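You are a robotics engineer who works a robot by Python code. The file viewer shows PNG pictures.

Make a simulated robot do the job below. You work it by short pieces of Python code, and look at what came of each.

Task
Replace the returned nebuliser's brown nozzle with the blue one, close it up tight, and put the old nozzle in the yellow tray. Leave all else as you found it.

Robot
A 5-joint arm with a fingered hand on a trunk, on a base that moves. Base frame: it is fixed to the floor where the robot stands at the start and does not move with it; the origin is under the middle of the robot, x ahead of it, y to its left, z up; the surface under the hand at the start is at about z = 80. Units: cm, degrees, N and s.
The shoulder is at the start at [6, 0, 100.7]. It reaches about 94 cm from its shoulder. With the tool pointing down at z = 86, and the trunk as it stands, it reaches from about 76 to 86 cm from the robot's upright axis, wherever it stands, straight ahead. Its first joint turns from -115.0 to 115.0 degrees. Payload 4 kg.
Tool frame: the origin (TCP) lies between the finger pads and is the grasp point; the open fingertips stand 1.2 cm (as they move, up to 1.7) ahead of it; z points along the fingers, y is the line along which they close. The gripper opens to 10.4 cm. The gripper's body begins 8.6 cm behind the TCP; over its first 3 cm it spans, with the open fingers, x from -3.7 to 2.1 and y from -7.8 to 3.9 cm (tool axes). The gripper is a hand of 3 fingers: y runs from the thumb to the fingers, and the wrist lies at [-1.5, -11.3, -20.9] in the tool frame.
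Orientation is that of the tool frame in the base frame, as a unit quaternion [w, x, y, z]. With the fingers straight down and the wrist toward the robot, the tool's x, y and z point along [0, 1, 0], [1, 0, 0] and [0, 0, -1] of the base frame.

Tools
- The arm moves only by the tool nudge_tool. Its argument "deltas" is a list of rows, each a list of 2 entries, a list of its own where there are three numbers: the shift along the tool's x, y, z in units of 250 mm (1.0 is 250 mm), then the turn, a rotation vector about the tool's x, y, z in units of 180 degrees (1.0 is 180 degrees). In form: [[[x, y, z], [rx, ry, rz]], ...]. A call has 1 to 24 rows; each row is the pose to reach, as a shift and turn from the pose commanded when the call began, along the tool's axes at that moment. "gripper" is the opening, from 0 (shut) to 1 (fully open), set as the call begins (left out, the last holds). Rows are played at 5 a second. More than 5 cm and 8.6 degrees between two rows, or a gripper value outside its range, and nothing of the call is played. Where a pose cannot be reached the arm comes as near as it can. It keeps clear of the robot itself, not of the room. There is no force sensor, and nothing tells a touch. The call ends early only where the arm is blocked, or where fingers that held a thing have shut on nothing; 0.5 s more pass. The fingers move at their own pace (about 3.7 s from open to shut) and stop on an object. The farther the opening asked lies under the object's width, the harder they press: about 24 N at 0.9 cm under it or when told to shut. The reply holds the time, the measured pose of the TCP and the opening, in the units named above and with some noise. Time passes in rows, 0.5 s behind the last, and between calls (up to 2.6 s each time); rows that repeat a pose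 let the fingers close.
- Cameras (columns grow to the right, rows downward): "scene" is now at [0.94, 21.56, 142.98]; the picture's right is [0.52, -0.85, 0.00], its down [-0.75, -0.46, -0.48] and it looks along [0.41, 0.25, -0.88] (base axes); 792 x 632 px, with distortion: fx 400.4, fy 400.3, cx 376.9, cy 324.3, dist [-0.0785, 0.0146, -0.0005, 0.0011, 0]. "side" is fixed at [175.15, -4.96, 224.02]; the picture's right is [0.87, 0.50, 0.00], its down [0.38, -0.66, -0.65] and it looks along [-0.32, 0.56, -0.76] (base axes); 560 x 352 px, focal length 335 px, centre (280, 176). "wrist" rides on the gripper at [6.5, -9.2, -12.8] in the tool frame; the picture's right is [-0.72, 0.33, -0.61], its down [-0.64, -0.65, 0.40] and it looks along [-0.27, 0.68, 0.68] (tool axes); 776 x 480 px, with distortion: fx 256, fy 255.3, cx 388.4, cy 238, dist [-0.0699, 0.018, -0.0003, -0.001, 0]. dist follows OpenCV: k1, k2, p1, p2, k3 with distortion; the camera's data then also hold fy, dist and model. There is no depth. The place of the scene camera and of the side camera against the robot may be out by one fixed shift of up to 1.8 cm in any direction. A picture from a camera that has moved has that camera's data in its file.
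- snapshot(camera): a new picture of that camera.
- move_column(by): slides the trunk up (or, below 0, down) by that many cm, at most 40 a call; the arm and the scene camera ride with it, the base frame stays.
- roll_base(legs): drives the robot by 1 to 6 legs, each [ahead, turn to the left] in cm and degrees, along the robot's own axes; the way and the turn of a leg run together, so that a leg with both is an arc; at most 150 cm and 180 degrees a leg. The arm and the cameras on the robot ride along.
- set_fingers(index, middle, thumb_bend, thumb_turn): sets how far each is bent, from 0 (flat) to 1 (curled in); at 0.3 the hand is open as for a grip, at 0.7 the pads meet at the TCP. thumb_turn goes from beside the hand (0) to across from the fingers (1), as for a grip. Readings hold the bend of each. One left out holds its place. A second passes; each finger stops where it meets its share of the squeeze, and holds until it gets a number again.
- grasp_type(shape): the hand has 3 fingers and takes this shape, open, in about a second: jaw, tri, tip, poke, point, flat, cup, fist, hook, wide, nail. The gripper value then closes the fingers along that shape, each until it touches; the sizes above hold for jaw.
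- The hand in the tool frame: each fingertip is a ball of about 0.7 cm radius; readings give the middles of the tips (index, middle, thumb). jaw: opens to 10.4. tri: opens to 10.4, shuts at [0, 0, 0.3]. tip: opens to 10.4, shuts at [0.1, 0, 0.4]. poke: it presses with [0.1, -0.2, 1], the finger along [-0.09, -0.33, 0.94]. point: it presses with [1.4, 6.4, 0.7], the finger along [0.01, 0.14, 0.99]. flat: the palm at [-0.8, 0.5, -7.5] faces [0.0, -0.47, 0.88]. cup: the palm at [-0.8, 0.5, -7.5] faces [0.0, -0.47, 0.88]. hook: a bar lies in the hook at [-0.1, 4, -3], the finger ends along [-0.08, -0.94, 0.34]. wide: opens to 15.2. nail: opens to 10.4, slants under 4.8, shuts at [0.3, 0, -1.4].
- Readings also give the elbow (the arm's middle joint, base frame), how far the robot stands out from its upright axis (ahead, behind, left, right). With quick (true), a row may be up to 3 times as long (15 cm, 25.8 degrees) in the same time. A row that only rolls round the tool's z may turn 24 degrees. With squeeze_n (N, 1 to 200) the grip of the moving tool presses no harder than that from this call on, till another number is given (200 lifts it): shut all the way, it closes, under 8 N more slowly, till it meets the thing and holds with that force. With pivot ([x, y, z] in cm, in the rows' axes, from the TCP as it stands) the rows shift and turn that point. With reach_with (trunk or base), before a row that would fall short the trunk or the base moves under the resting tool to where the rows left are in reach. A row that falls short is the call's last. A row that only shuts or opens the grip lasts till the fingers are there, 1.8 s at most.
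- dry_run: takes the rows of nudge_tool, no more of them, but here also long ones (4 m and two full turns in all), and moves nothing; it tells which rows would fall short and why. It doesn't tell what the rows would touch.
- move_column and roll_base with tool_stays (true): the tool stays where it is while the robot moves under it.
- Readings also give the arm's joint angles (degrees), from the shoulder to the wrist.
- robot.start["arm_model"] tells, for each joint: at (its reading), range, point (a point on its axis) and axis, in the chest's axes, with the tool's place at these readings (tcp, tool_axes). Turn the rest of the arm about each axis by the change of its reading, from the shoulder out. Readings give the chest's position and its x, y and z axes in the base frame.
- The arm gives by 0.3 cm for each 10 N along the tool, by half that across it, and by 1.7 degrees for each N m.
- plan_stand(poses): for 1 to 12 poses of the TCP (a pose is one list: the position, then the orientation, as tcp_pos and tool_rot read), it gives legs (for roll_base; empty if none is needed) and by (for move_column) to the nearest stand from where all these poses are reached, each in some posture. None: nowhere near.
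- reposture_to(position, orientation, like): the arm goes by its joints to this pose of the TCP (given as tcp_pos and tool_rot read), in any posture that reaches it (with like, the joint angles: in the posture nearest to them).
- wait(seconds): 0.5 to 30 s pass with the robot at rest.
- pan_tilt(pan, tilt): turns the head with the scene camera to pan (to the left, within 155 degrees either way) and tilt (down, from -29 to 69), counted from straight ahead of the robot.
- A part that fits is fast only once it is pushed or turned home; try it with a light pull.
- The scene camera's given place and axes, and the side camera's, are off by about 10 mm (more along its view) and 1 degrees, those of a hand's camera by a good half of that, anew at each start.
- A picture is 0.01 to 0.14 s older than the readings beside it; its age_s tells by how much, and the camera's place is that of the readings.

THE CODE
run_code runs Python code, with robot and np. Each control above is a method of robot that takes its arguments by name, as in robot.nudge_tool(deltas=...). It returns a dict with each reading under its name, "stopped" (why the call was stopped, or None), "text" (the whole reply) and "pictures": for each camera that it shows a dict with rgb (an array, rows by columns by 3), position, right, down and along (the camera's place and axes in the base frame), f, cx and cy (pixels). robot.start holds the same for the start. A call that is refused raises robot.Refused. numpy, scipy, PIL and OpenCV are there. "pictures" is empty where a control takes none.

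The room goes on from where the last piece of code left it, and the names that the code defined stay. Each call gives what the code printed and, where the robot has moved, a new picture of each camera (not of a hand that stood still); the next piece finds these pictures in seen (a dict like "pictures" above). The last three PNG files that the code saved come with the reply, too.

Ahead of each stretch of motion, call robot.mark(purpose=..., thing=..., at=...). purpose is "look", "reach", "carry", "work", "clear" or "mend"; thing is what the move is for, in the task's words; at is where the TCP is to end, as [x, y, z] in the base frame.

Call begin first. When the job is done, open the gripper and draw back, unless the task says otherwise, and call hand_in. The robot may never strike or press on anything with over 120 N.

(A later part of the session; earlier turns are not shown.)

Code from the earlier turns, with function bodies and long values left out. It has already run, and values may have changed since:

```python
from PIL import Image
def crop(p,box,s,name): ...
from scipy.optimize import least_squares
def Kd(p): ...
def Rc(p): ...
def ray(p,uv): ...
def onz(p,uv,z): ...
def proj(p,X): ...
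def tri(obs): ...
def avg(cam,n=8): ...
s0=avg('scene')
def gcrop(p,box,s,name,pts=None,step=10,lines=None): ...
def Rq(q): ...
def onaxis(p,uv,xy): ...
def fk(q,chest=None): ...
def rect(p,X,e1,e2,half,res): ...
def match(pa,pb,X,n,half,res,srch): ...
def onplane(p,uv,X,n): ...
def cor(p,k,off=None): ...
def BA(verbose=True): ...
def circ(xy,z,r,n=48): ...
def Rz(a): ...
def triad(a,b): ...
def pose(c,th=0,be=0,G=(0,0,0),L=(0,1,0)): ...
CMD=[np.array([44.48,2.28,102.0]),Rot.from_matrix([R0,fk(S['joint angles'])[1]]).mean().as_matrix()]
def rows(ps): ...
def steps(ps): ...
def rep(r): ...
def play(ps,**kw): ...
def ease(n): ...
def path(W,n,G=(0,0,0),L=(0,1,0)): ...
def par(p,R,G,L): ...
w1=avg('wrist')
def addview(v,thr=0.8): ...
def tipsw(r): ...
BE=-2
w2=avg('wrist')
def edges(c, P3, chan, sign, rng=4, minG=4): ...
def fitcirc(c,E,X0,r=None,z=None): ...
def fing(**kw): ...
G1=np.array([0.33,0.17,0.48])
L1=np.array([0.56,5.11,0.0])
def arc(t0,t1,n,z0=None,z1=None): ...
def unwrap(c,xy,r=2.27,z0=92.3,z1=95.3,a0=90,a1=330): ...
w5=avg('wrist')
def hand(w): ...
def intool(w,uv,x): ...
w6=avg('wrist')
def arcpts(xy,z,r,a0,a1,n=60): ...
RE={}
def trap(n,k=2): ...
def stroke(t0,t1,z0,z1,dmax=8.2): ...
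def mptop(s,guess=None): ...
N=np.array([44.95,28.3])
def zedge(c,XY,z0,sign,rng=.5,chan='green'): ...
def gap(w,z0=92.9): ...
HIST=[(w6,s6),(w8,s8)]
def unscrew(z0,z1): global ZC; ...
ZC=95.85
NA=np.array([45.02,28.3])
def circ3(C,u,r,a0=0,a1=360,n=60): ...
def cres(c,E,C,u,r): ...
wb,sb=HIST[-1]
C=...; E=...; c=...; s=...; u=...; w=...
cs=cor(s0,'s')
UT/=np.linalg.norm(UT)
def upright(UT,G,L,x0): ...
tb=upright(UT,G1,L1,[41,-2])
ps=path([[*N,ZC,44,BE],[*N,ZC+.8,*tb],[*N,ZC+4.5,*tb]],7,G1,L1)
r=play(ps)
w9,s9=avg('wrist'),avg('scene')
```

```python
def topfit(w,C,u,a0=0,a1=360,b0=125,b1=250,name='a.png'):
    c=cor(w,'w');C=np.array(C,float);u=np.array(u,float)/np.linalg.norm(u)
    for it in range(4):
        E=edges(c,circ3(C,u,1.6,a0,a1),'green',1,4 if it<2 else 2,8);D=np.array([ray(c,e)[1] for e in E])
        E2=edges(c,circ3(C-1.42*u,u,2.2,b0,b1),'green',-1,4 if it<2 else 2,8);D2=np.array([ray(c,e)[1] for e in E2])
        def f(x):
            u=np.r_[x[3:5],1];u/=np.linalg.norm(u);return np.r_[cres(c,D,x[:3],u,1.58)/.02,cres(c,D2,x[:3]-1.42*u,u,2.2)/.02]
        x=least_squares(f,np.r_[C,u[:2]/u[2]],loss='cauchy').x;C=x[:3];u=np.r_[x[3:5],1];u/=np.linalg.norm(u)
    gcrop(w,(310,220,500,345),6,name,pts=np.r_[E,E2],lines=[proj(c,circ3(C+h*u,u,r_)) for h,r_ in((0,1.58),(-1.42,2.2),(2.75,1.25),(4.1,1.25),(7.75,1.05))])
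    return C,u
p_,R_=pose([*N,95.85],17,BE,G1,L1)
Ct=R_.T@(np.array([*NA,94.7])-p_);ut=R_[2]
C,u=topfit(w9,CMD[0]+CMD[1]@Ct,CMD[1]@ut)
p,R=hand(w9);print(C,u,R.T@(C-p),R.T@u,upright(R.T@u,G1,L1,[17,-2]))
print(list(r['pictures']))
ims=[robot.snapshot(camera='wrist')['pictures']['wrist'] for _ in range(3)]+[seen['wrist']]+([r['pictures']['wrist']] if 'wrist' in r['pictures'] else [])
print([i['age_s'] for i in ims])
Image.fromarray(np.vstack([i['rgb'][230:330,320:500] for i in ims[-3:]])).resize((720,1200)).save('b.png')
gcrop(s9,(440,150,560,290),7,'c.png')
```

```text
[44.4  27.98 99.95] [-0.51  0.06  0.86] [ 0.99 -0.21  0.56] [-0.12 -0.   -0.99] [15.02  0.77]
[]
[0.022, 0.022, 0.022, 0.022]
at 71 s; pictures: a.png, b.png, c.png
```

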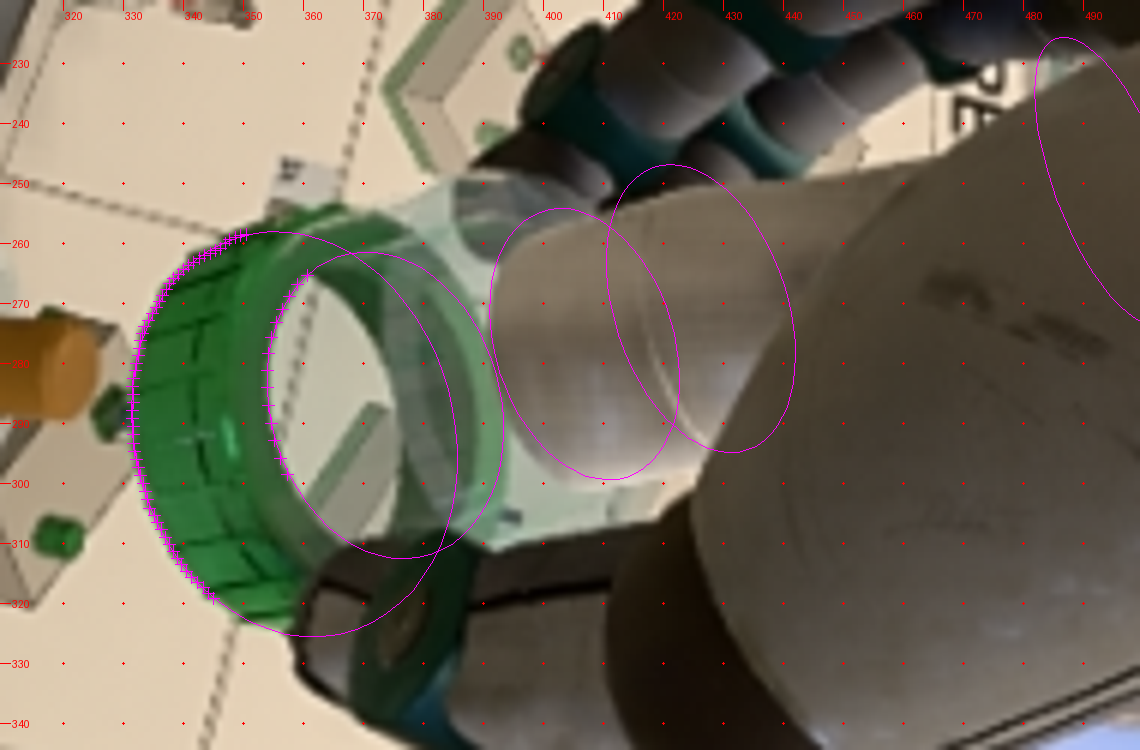

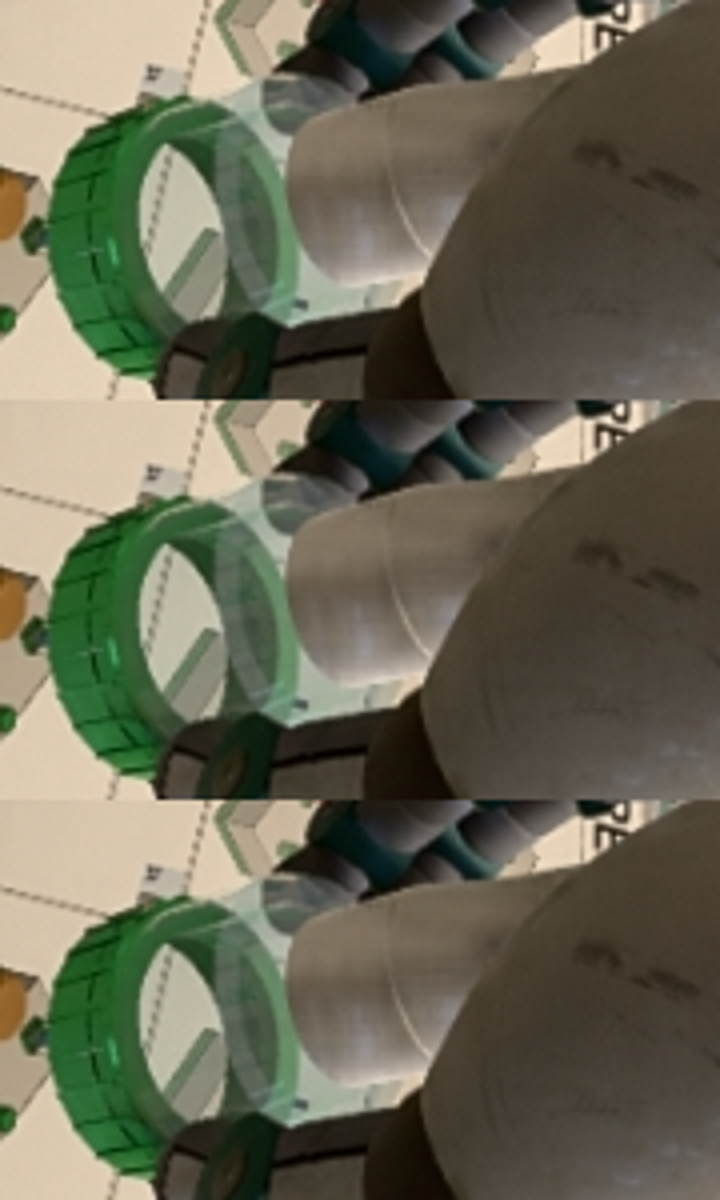

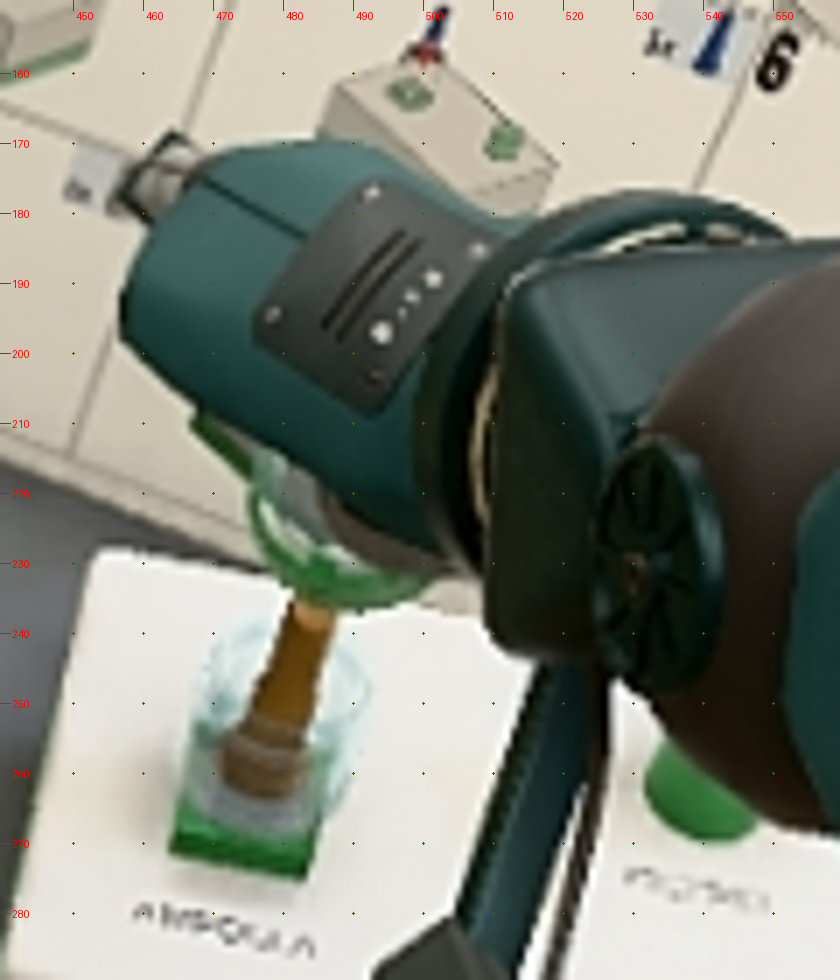

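```python
robot.mark(purpose='mend',thing="nebuliser's top",at=[float(v) for v in CMD[0]])
r=fing(middle=0.58)
w10,s10=avg('wrist'),avg('scene')
Image.fromarray(np.vstack([i['rgb'][220:345,310:500] for i in (w9,w10)])).resize((950,1250),Image.BICUBIC).save('b.png')
```

```text
t 71.9 stop None tcp [44.72, 28.05, 100.81] err [-0.14 -0.04 -0.1 ] [-0.12 -0.07  0.09] open 3.71 bend [0.56, 0.57, 0.56, 1.0] tips [[0.69, 2.5, 0.36], [-1.07, 2.54, 0.47], [-0.05, -2.7, 0.26]] chest [-0.04, 0.09, 100.58]
at 72 s; pictures: scene, wrist, side, b.png
```

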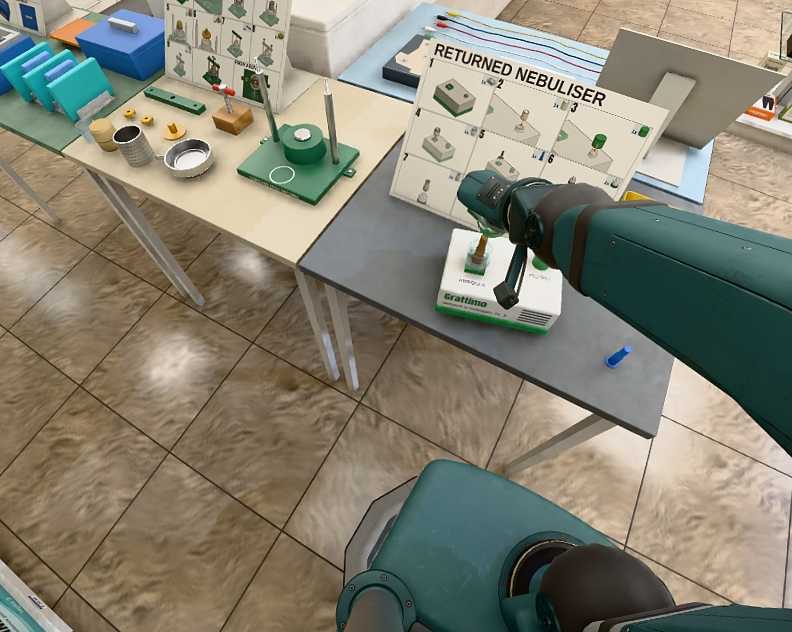

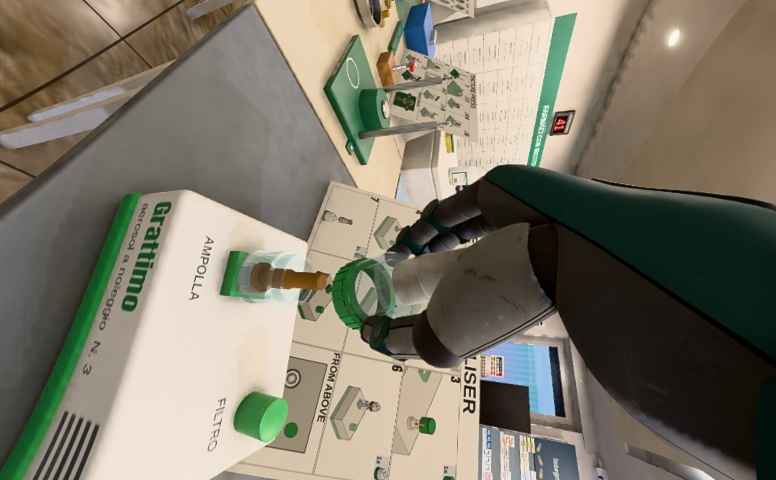

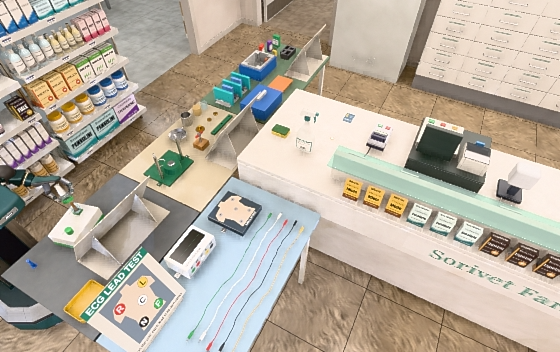

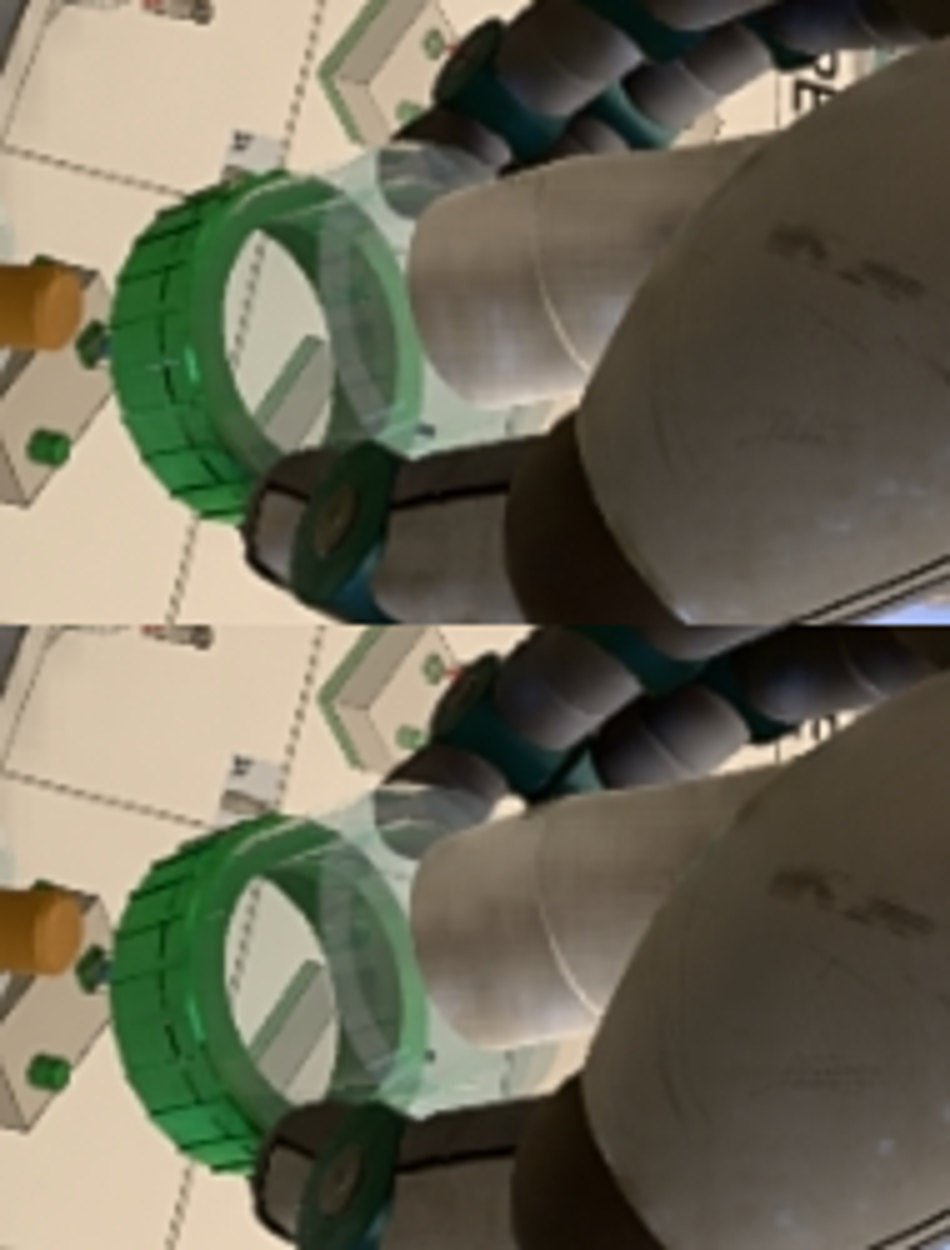

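```python
r=fing(index=0.6,middle=0.61,thumb_bend=0.595)
w11,s11=avg('wrist'),avg('scene')
Image.fromarray(np.vstack([i['rgb'][220:345,310:500] for i in (w10,w11)])).resize((950,1250),Image.BICUBIC).save('b.png')
gcrop(s11,(455,195,525,280),12,'c.png')
```

```text
t 72.7 stop None tcp [44.72, 28.05, 100.81] err [-0.14 -0.04 -0.1 ] [-0.12 -0.07  0.09] open 3.66 bend [0.55, 0.6, 0.61, 1.0] tips [[0.58, 2.52, 0.46], [-1.18, 1.97, 0.39], [0.09, -2.6, 0.5]] chest [-0.04, 0.09, 100.58]
at 73 s; pictures: scene, wrist, side, b.png, c.png
```

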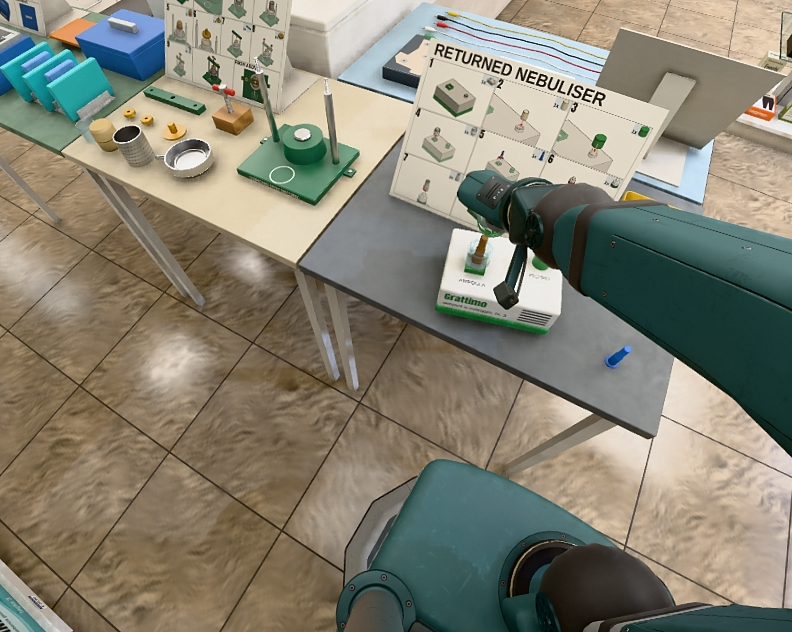

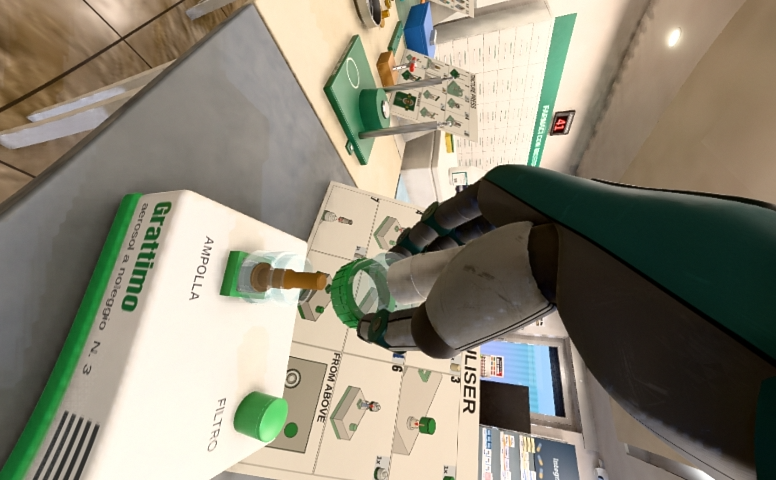

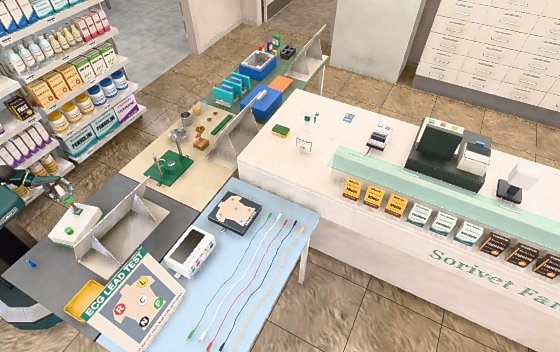

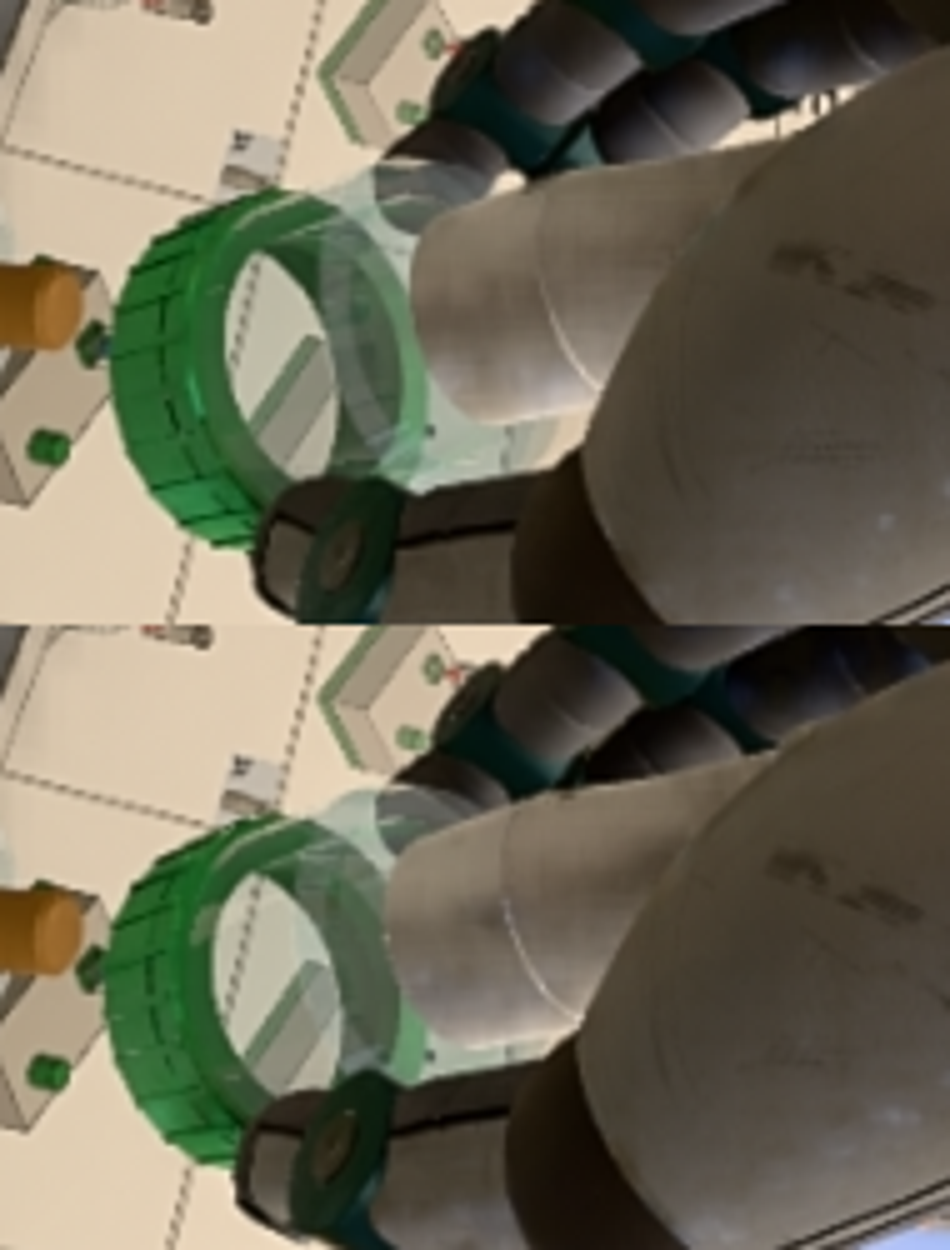

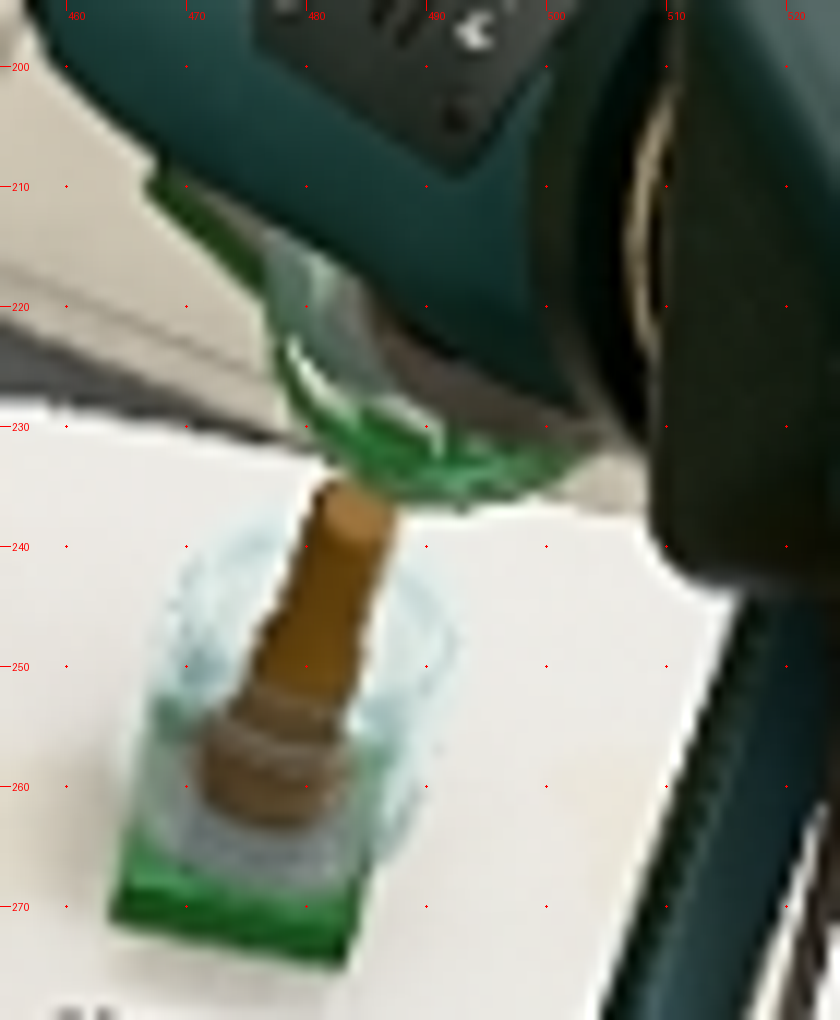

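```python
def hcirc(c,uvs,r,xy,z0):
    D=np.array([ray(c,e)[1] for e in uvs]);return least_squares(lambda x:cres(c,D,np.r_[xy,x[0]],np.array([0,0,1.]),r),[z0]).x[0]
c5,c2,c6=cor(w5,'w'),cor(w2,'w'),cor(w6,'w')
print('w5',hcirc(c5,RE['w5'][1],2.2,NA,92.7),hcirc(c5,[(357.5,282),(358.3,290),(361,299)],1.58,NA,94),hcirc(c5,[(389.5,272),(390.5,281),(395,291)],1.25,NA,96.7),hcirc(c5,[(411.3,262),(412.7,273),(418,284)],1.25,NA,98))
print('w2',hcirc(c2,RE['w2'][1],2.2,NA,92.7),hcirc(c2,[(388,290.5),(378,288.5),(398,289.5)],1.25,NA,96.7),hcirc(c2,[(383,270.5),(394,272.7),(401,272)],1.25,NA,98))
print('w6',hcirc(c6,RE['w6'][1],2.2,NA,92.7),hcirc(c6,[(364,285)],1.58,NA,94),hcirc(c6,[(408.5,285)],1.25,NA,96.7))
gcrop(w11,(320,235,470,335),8,'a.png')
gcrop(w5,(320,225,490,335),7,'b.png',lines=[proj(c5,circ(NA,*p)) for p in[(92.72,2.2),(94.15,1.58),(96.8,1.25),(98.3,1.25),(101.85,1.05)]])
```

```text
w5 92.76239051798592 94.21906824815606 96.79347491469606 98.47525166525112
w2 92.61577579490488 96.74258449561631 98.47287401480926
w6 92.94605858540093 94.34209134854898 96.86764561854164
at 73 s; pictures: a.png, b.png
```

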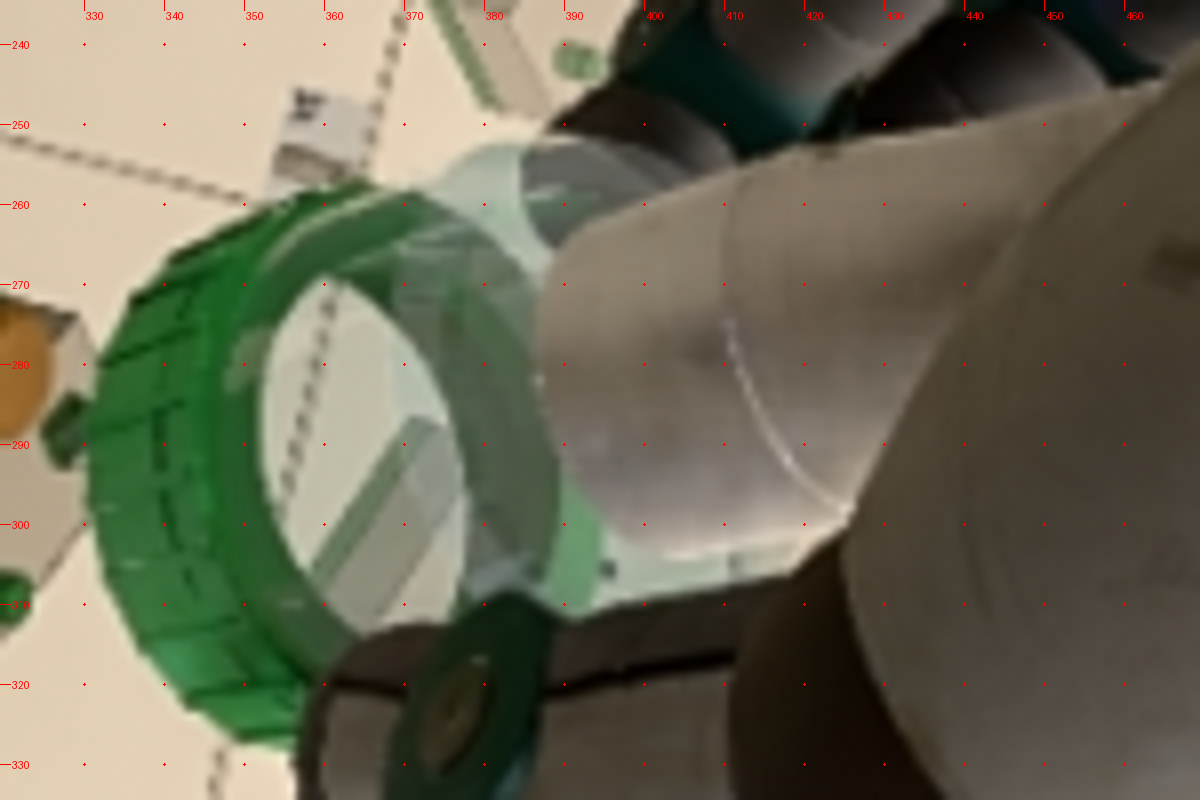

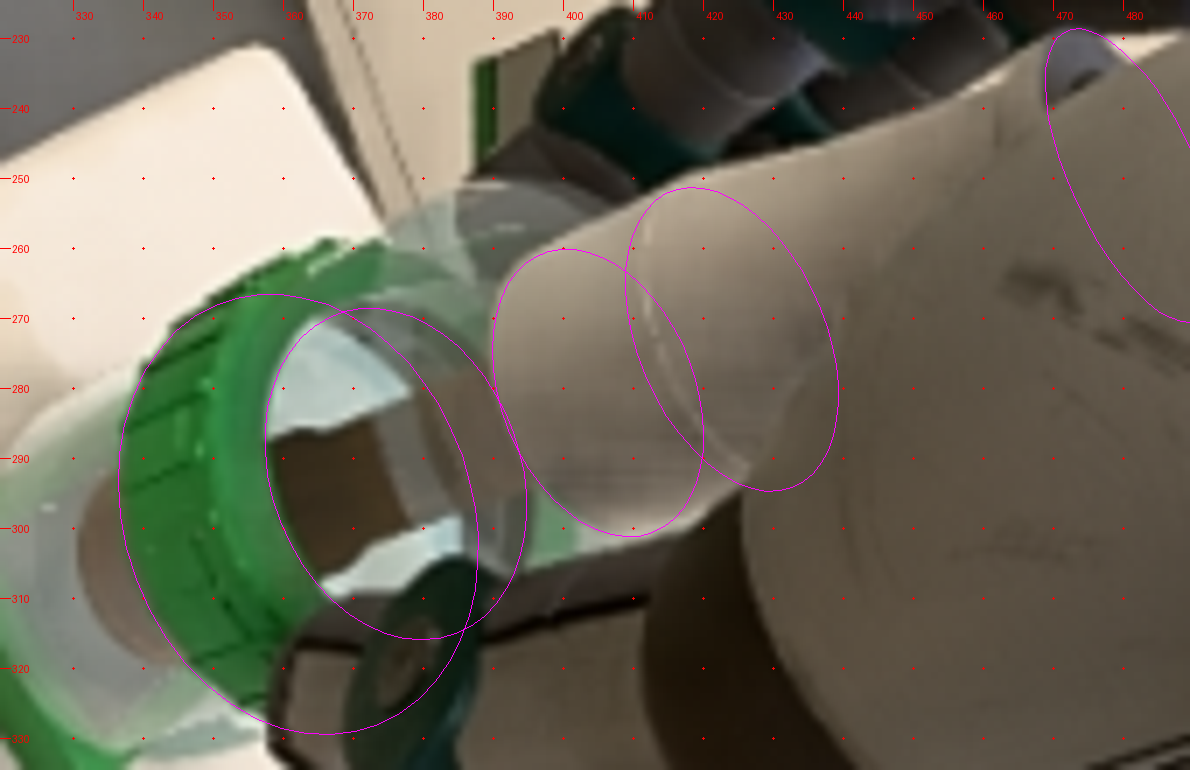

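```python
MOD=[(-1.45,2.2),(0,1.58),(2.57,1.25),(4.26,1.25),(7.63,1.05)]
def topfit2(w,pts,C,u,pin=None,name='a.png'):
    c=cor(w,'w');p,R=hand(w);Ds=[np.array([ray(c,e)[1] for e in E]) for E in pts]
    def un(x):
        u=np.r_[x[3:5],-1];return p+R@x[:3],R@u/np.linalg.norm(u)
    def f(x):
        C,u=un(x);r=[cres(c,D,C+h*u,u,r_)/.03 for D,(h,r_) in zip(Ds,MOD) if len(D)]
        if pin is not None: d=p+R@pin-C;r.append((d-(d@u)*u)/.12)
        return np.concatenate(r)
    s=least_squares(f,np.r_[C,u],loss='soft_l1');C,u=un(s.x)
    gcrop(w,(320,225,490,335),7,name,pts=np.vstack([q for q in pts if len(q)]),lines=[proj(c,circ3(C+h*u,u,r_)) for h,r_ in MOD])
    print('C',s.x[:3],'u',R.T@u,'rms',np.sqrt(np.mean(s.fun**2)),'upright',upright(R.T@u,G1,L1,[15,-2]));return s.x[:3],R.T@u
pts11=[[(348,262),(341,266.5),(336,272),(332,280),(330.3,290),(331,300),(333.5,309),(337.5,317),(343,323.5),(350,327.3)],
 [(358,270.5),(354,276.5),(352.2,285),(353,295),(356,304),(361,311.5),(389.5,295),(389,302),(384,277)],
 [(390,265),(387.3,271),(386.5,279),(388,288),(392,296),(397,301.5),(404,304.3)],
 [(412,259),(410.2,268),(411,279),(414,287),(419,294),(424,298)]]
topfit2(w11,pts11,[.3,0,1.4],[0,0])
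Ct,UT=topfit2(w11,pts11,[.3,0,1.4],[0,0],pin=np.array([.4,-.05,.47]))
```

```text
C [ 0.76 -0.17  1.21] u [-0.14  0.02 -0.99] rms 0.8617562102347691 upright [16.7  -0.04]
C [ 0.75 -0.15  1.24] u [-0.14  0.02 -0.99] rms 0.914687970620871 upright [16.76 -0.12]
at 73 s; pictures: a.png
```

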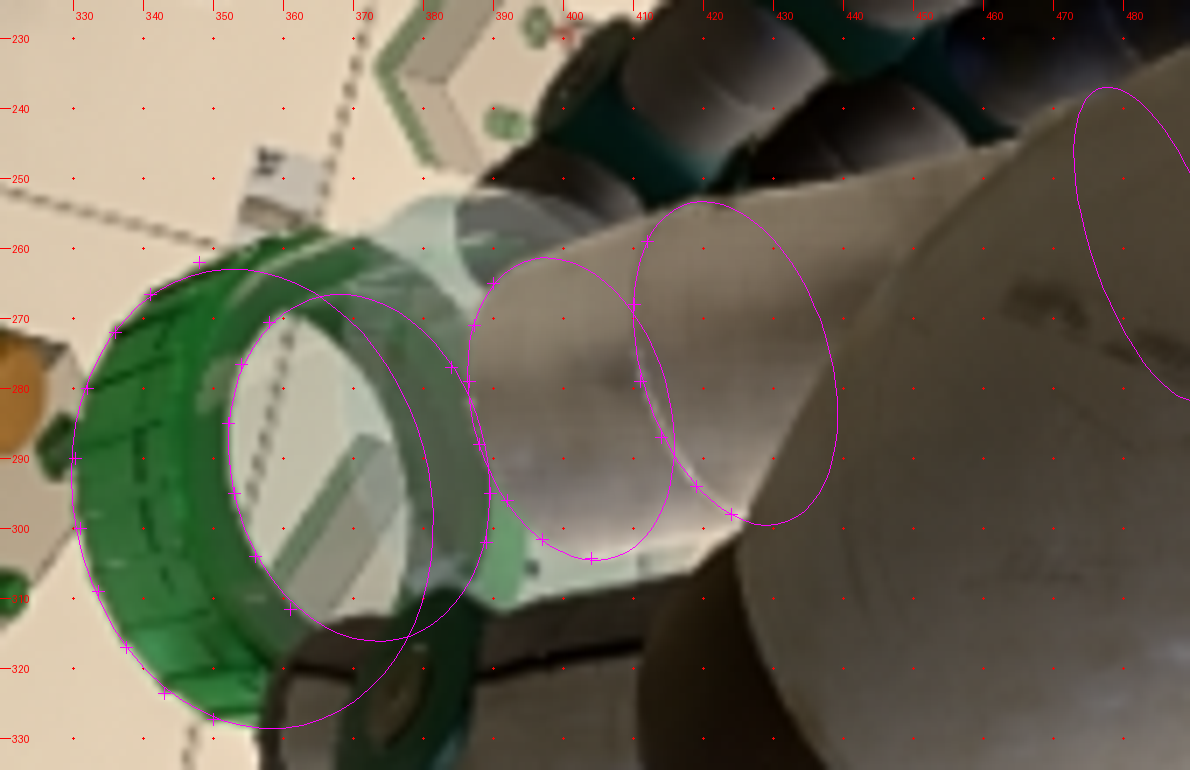

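```python
tb=upright(UT,G1,L1,[15,-2]);GB=Ct-1.45*UT
PARK=np.array([43.5,43.])
a=par(*CMD,GB,L1);print(a)
W=[a,[44.8,33,98.0,27,-1],[43.9,40.5,93,*tb],[*PARK,85,*tb],[*PARK,80.6,*tb]]
ps=path(W,16,GB,L1)+[pose([*PARK,z],*tb,GB,L1) for z in(80.25,80.0)];print(steps(ps))
print(robot.dry_run(deltas=rows(ps))['text'])
robot.mark(purpose='carry',thing="nebuliser's top",at=[float(v) for v in ps[-1][0]])
r=play(ps);print(r['chest axes'])
w12,s12=avg('wrist'),avg('scene')
Image.fromarray(np.vstack([i['rgb'][220:345,310:500] for i in (w11,w12)])).resize((950,1250),Image.BICUBIC).save('b.png')
gcrop(s12,(360,190,540,300),6,'c.png')
```

```text
[45.7  27.94 98.19 41.02 -1.76]
(np.float64(2.9710951948002107), np.float64(5.523808229238909))
every row is in reach
fingertips at the last pose, as now bent (base frame): [[44.8, 45.2, 82.2], [46.1, 43.8, 82.6], [42.6, 40.6, 82.2]]
t 76.6 stop None tcp [43.97, 42.79, 82.99] err [-0.08 -0.02  0.2 ] [ 0.2  -0.19  0.02] open 3.62 bend [0.55, 0.6, 0.61, 1.0] tips [[0.58, 2.52, 0.46], [-1.23, 1.93, 0.34], [0.27, -2.55, 0.55]] chest [-0.07, 0.06, 100.6]
[[1.0, 0.0, 0.0004], [0.0, 1.0, 0.0002], [-0.0004, -0.0002, 1.0]]
at 77 s; pictures: scene, wrist, side, b.png, c.png
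```

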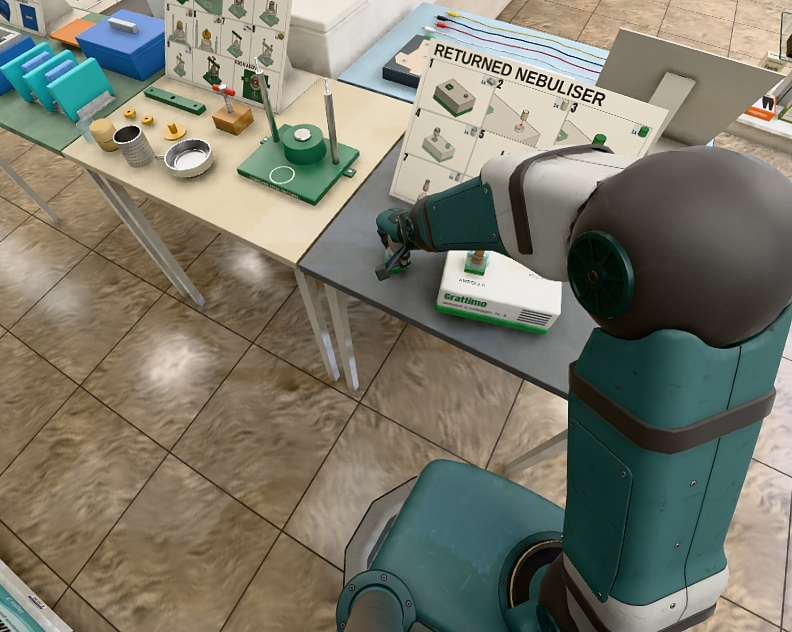

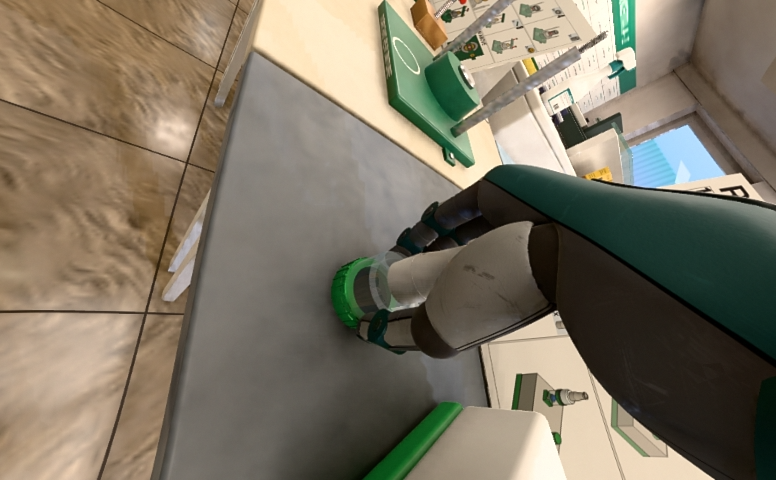

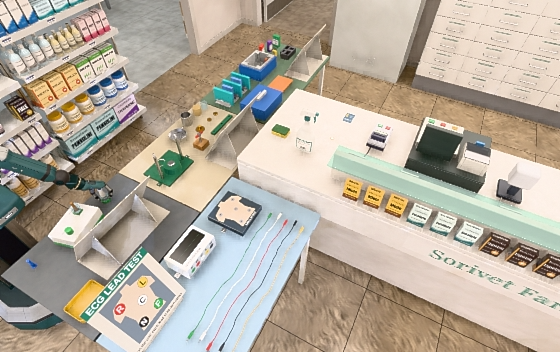

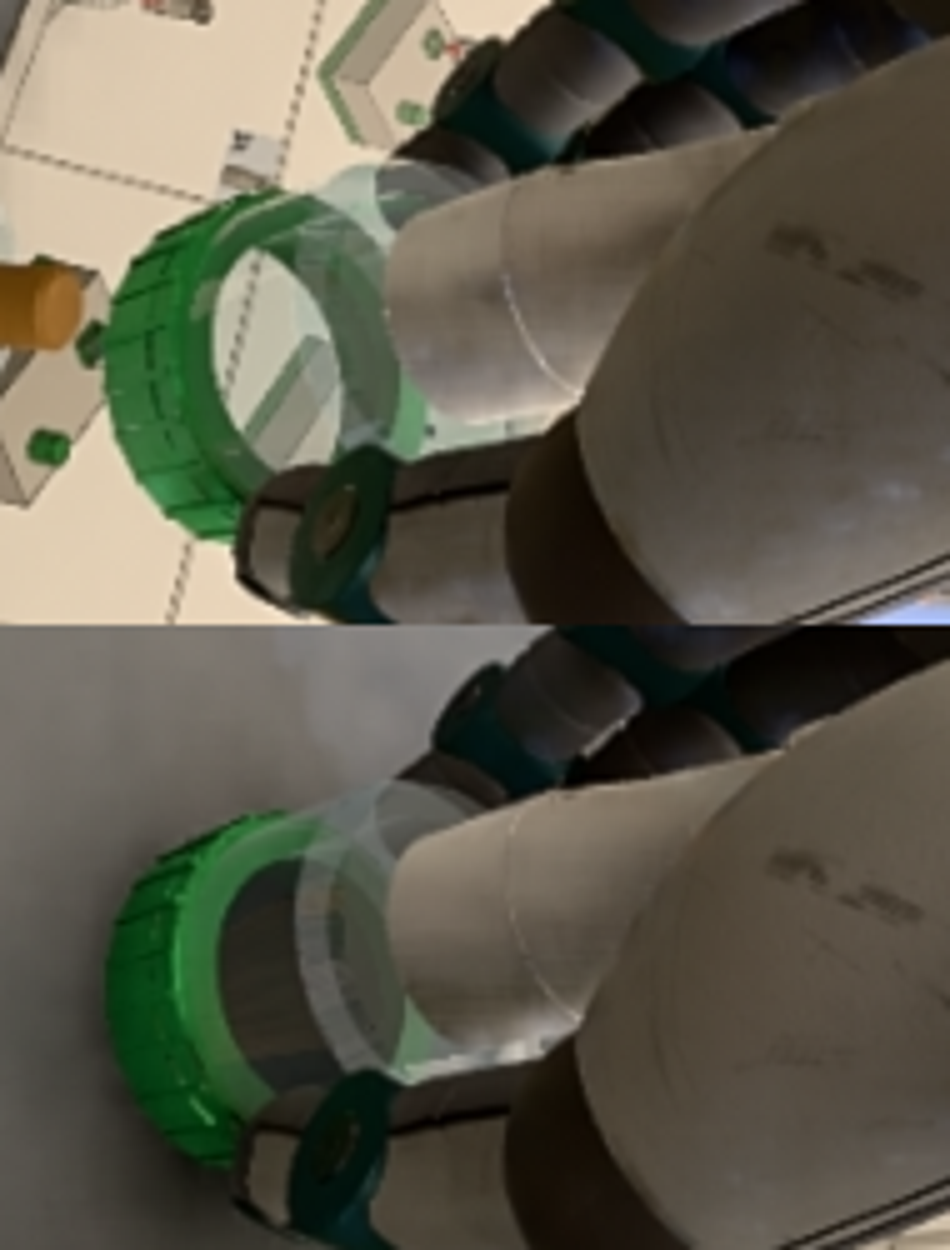

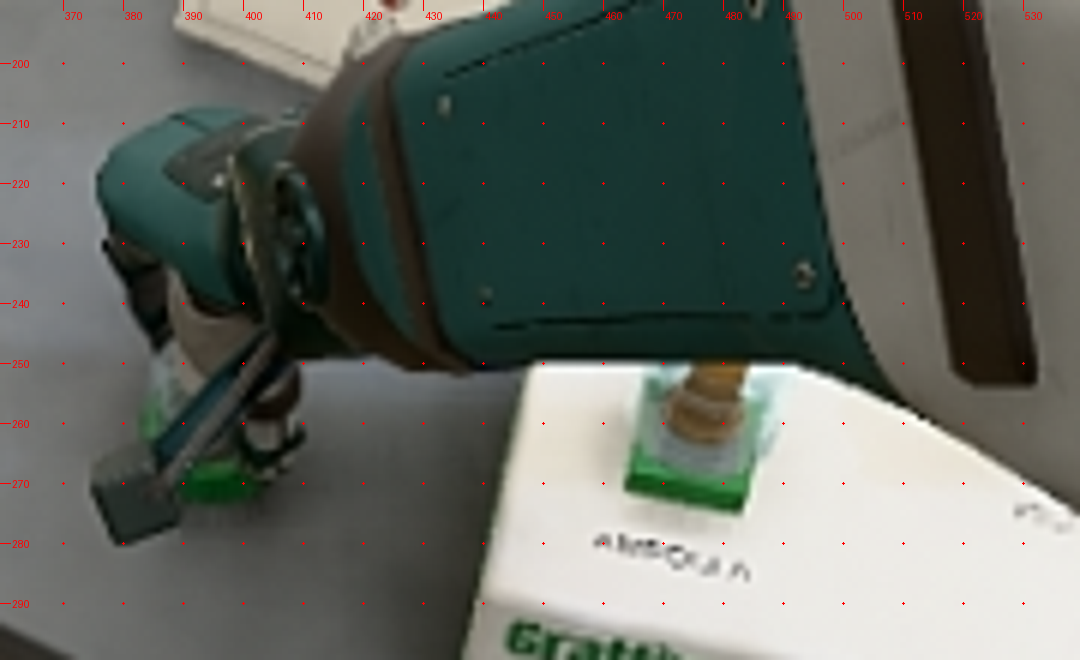

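```python
SOCK=np.array([[43.87,26.22,88.3],[42.9,29.4,88.3]])
c9=cor(w9,'w');cs11=cor(s11,'s')
print(tri([(c9,(321.2,281.3)),(cs11,(484.3,237.2))]),onaxis(c9,(321.2,281.3),NA),onaxis(c6,(393,287.5),NA))
print(hand(w12)[0]-CMD[0])
L=[(95.6,.6),(92.7,.75),(90.0,1.15),(89.7,1.15),(93.7,1.85),(93.7,1.6),(92.6,2.0)]
gcrop(w9,(210,235,340,320),9,'a.png',lines=[proj(c9,circ(NA,*p)) for p in L],pts=proj(c9,SOCK))
gcrop(w9,(210,235,340,320),9,'b.png')
BL=np.array([44.92,.32]);LB=[(85.75,.6),(82.85,.75),(80.3,1.15),(80.05,1.15)]
gcrop(w1,(515,390,595,440),10,'c.png',lines=[proj(cor(w1,'w'),circ(BL,*p)) for p in LB])
```

```text
(array([44.88, 28.23, 95.73]), [0.02, 0.02]) [45.02 28.31 95.62] [45.01 28.33 95.71]
[-0.12 -0.1   0.13]
at 77 s; pictures: a.png, b.png, c.png
```

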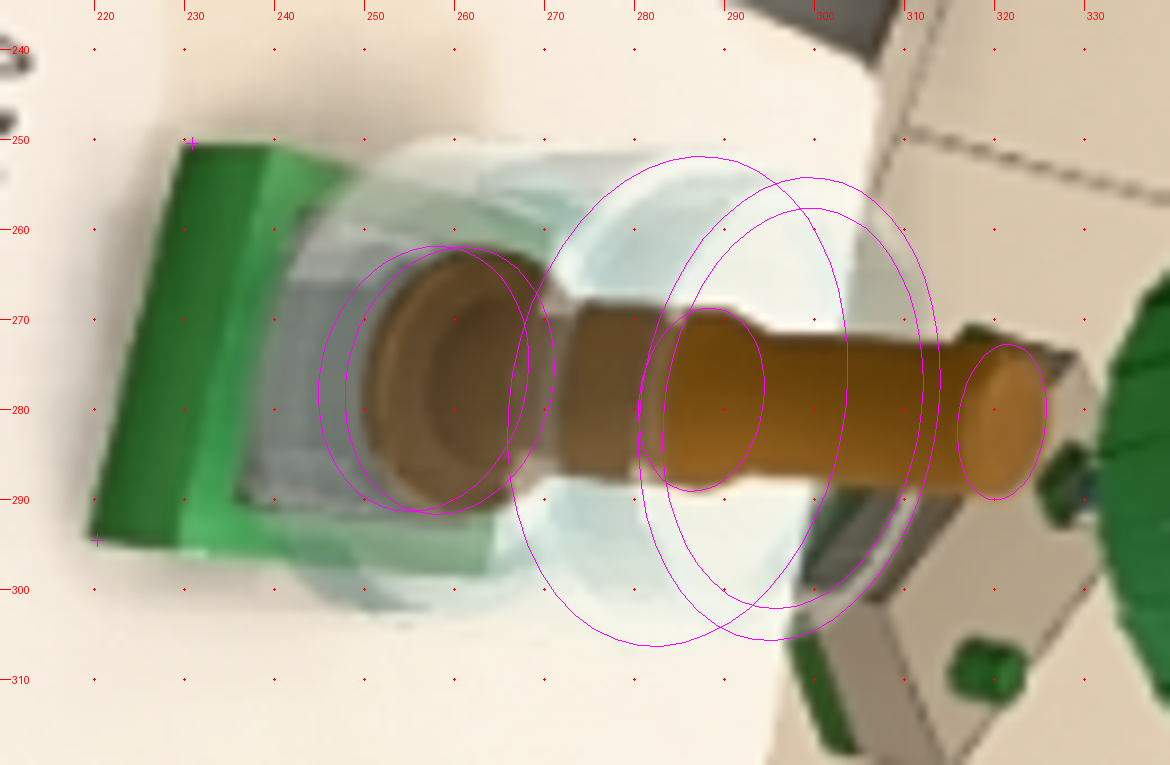

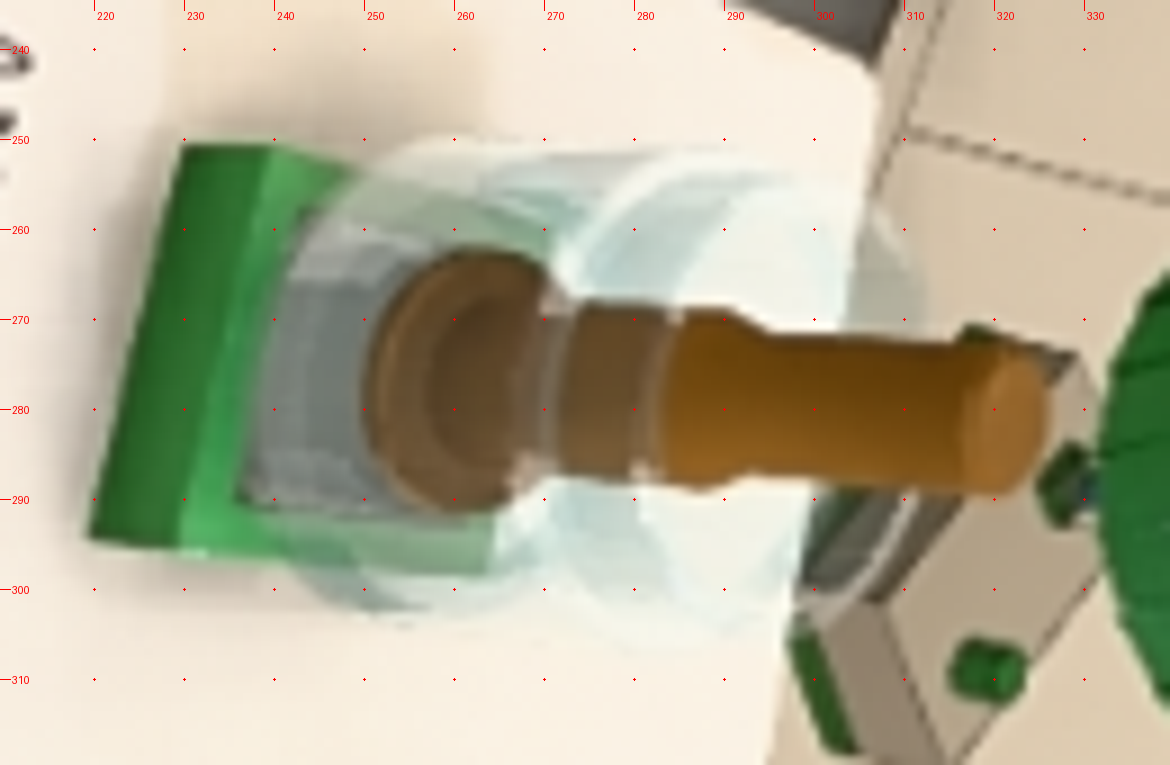

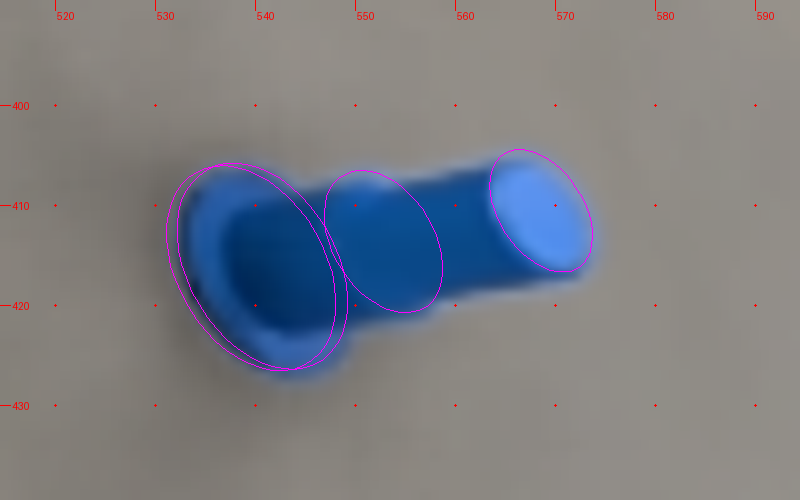

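```python
PARKCMD=tuple(CMD)
robot.mark(purpose='clear',thing="nebuliser's top",at=[float(v) for v in CMD[0]+[0,0,10]])
r=play([tuple(CMD)],gripper=0.62)
w13=avg('wrist')
G2=np.array([-0.22,0.1,0.4]);LY=(0,1,0)
a=par(*CMD,G2,LY);print(a)
W=[a,a+[0,0,4,0,0],a+[0,0,8.5,0,0],[44.2,39,97.5,6,0],[*NA,98.5,0,0]]
ps=path(W,13,G2,LY);print(steps(ps))
assert r['opening']>5.8
robot.mark(purpose='reach',thing='brown nozzle',at=[float(v) for v in pose([*NA,94.8],0,0,G2,LY)[0]])
r=play(ps)
w14,s14=avg('wrist'),avg('scene');c=cor(w14,'w')
L=[(95.7,.6),(90.35,1.15),(93.65,1.85)]
gcrop(w14,(270,260,400,380),8,'a.png',lines=[proj(c,circ(NA,*p)) for p in L],pts=proj(c,SOCK))
gcrop(s14,(360,190,540,300),6,'c.png',lines=[proj(cor(s14,'s'),circ(PARK,81.55+h,r_)) for h,r_ in MOD[::4]])
```

```text
t 77.2 stop None tcp [43.88, 42.76, 82.8] err [-0.17 -0.05  0.01] [0.04 0.09 0.  ] open 2.76 bend [0.54, 0.58, 0.59, 1.0] tips [[0.6, 2.7, 0.44], [-1.16, 2.16, 0.35], [0.07, -2.92, 0.49]] chest [-0.03, 0.1, 100.57]
[44.34 42.76 82.43 10.57 -1.02]
(np.float64(3.4972699377678556), np.float64(4.60492477249748))
Traceback (most recent call last):
  File "code37", line 10, in <module>
    assert r['opening']>5.8
           ^^^^^^^^^^^^^^^^
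AssertionError
at 77 s; pictures: scene, wrist, side
```

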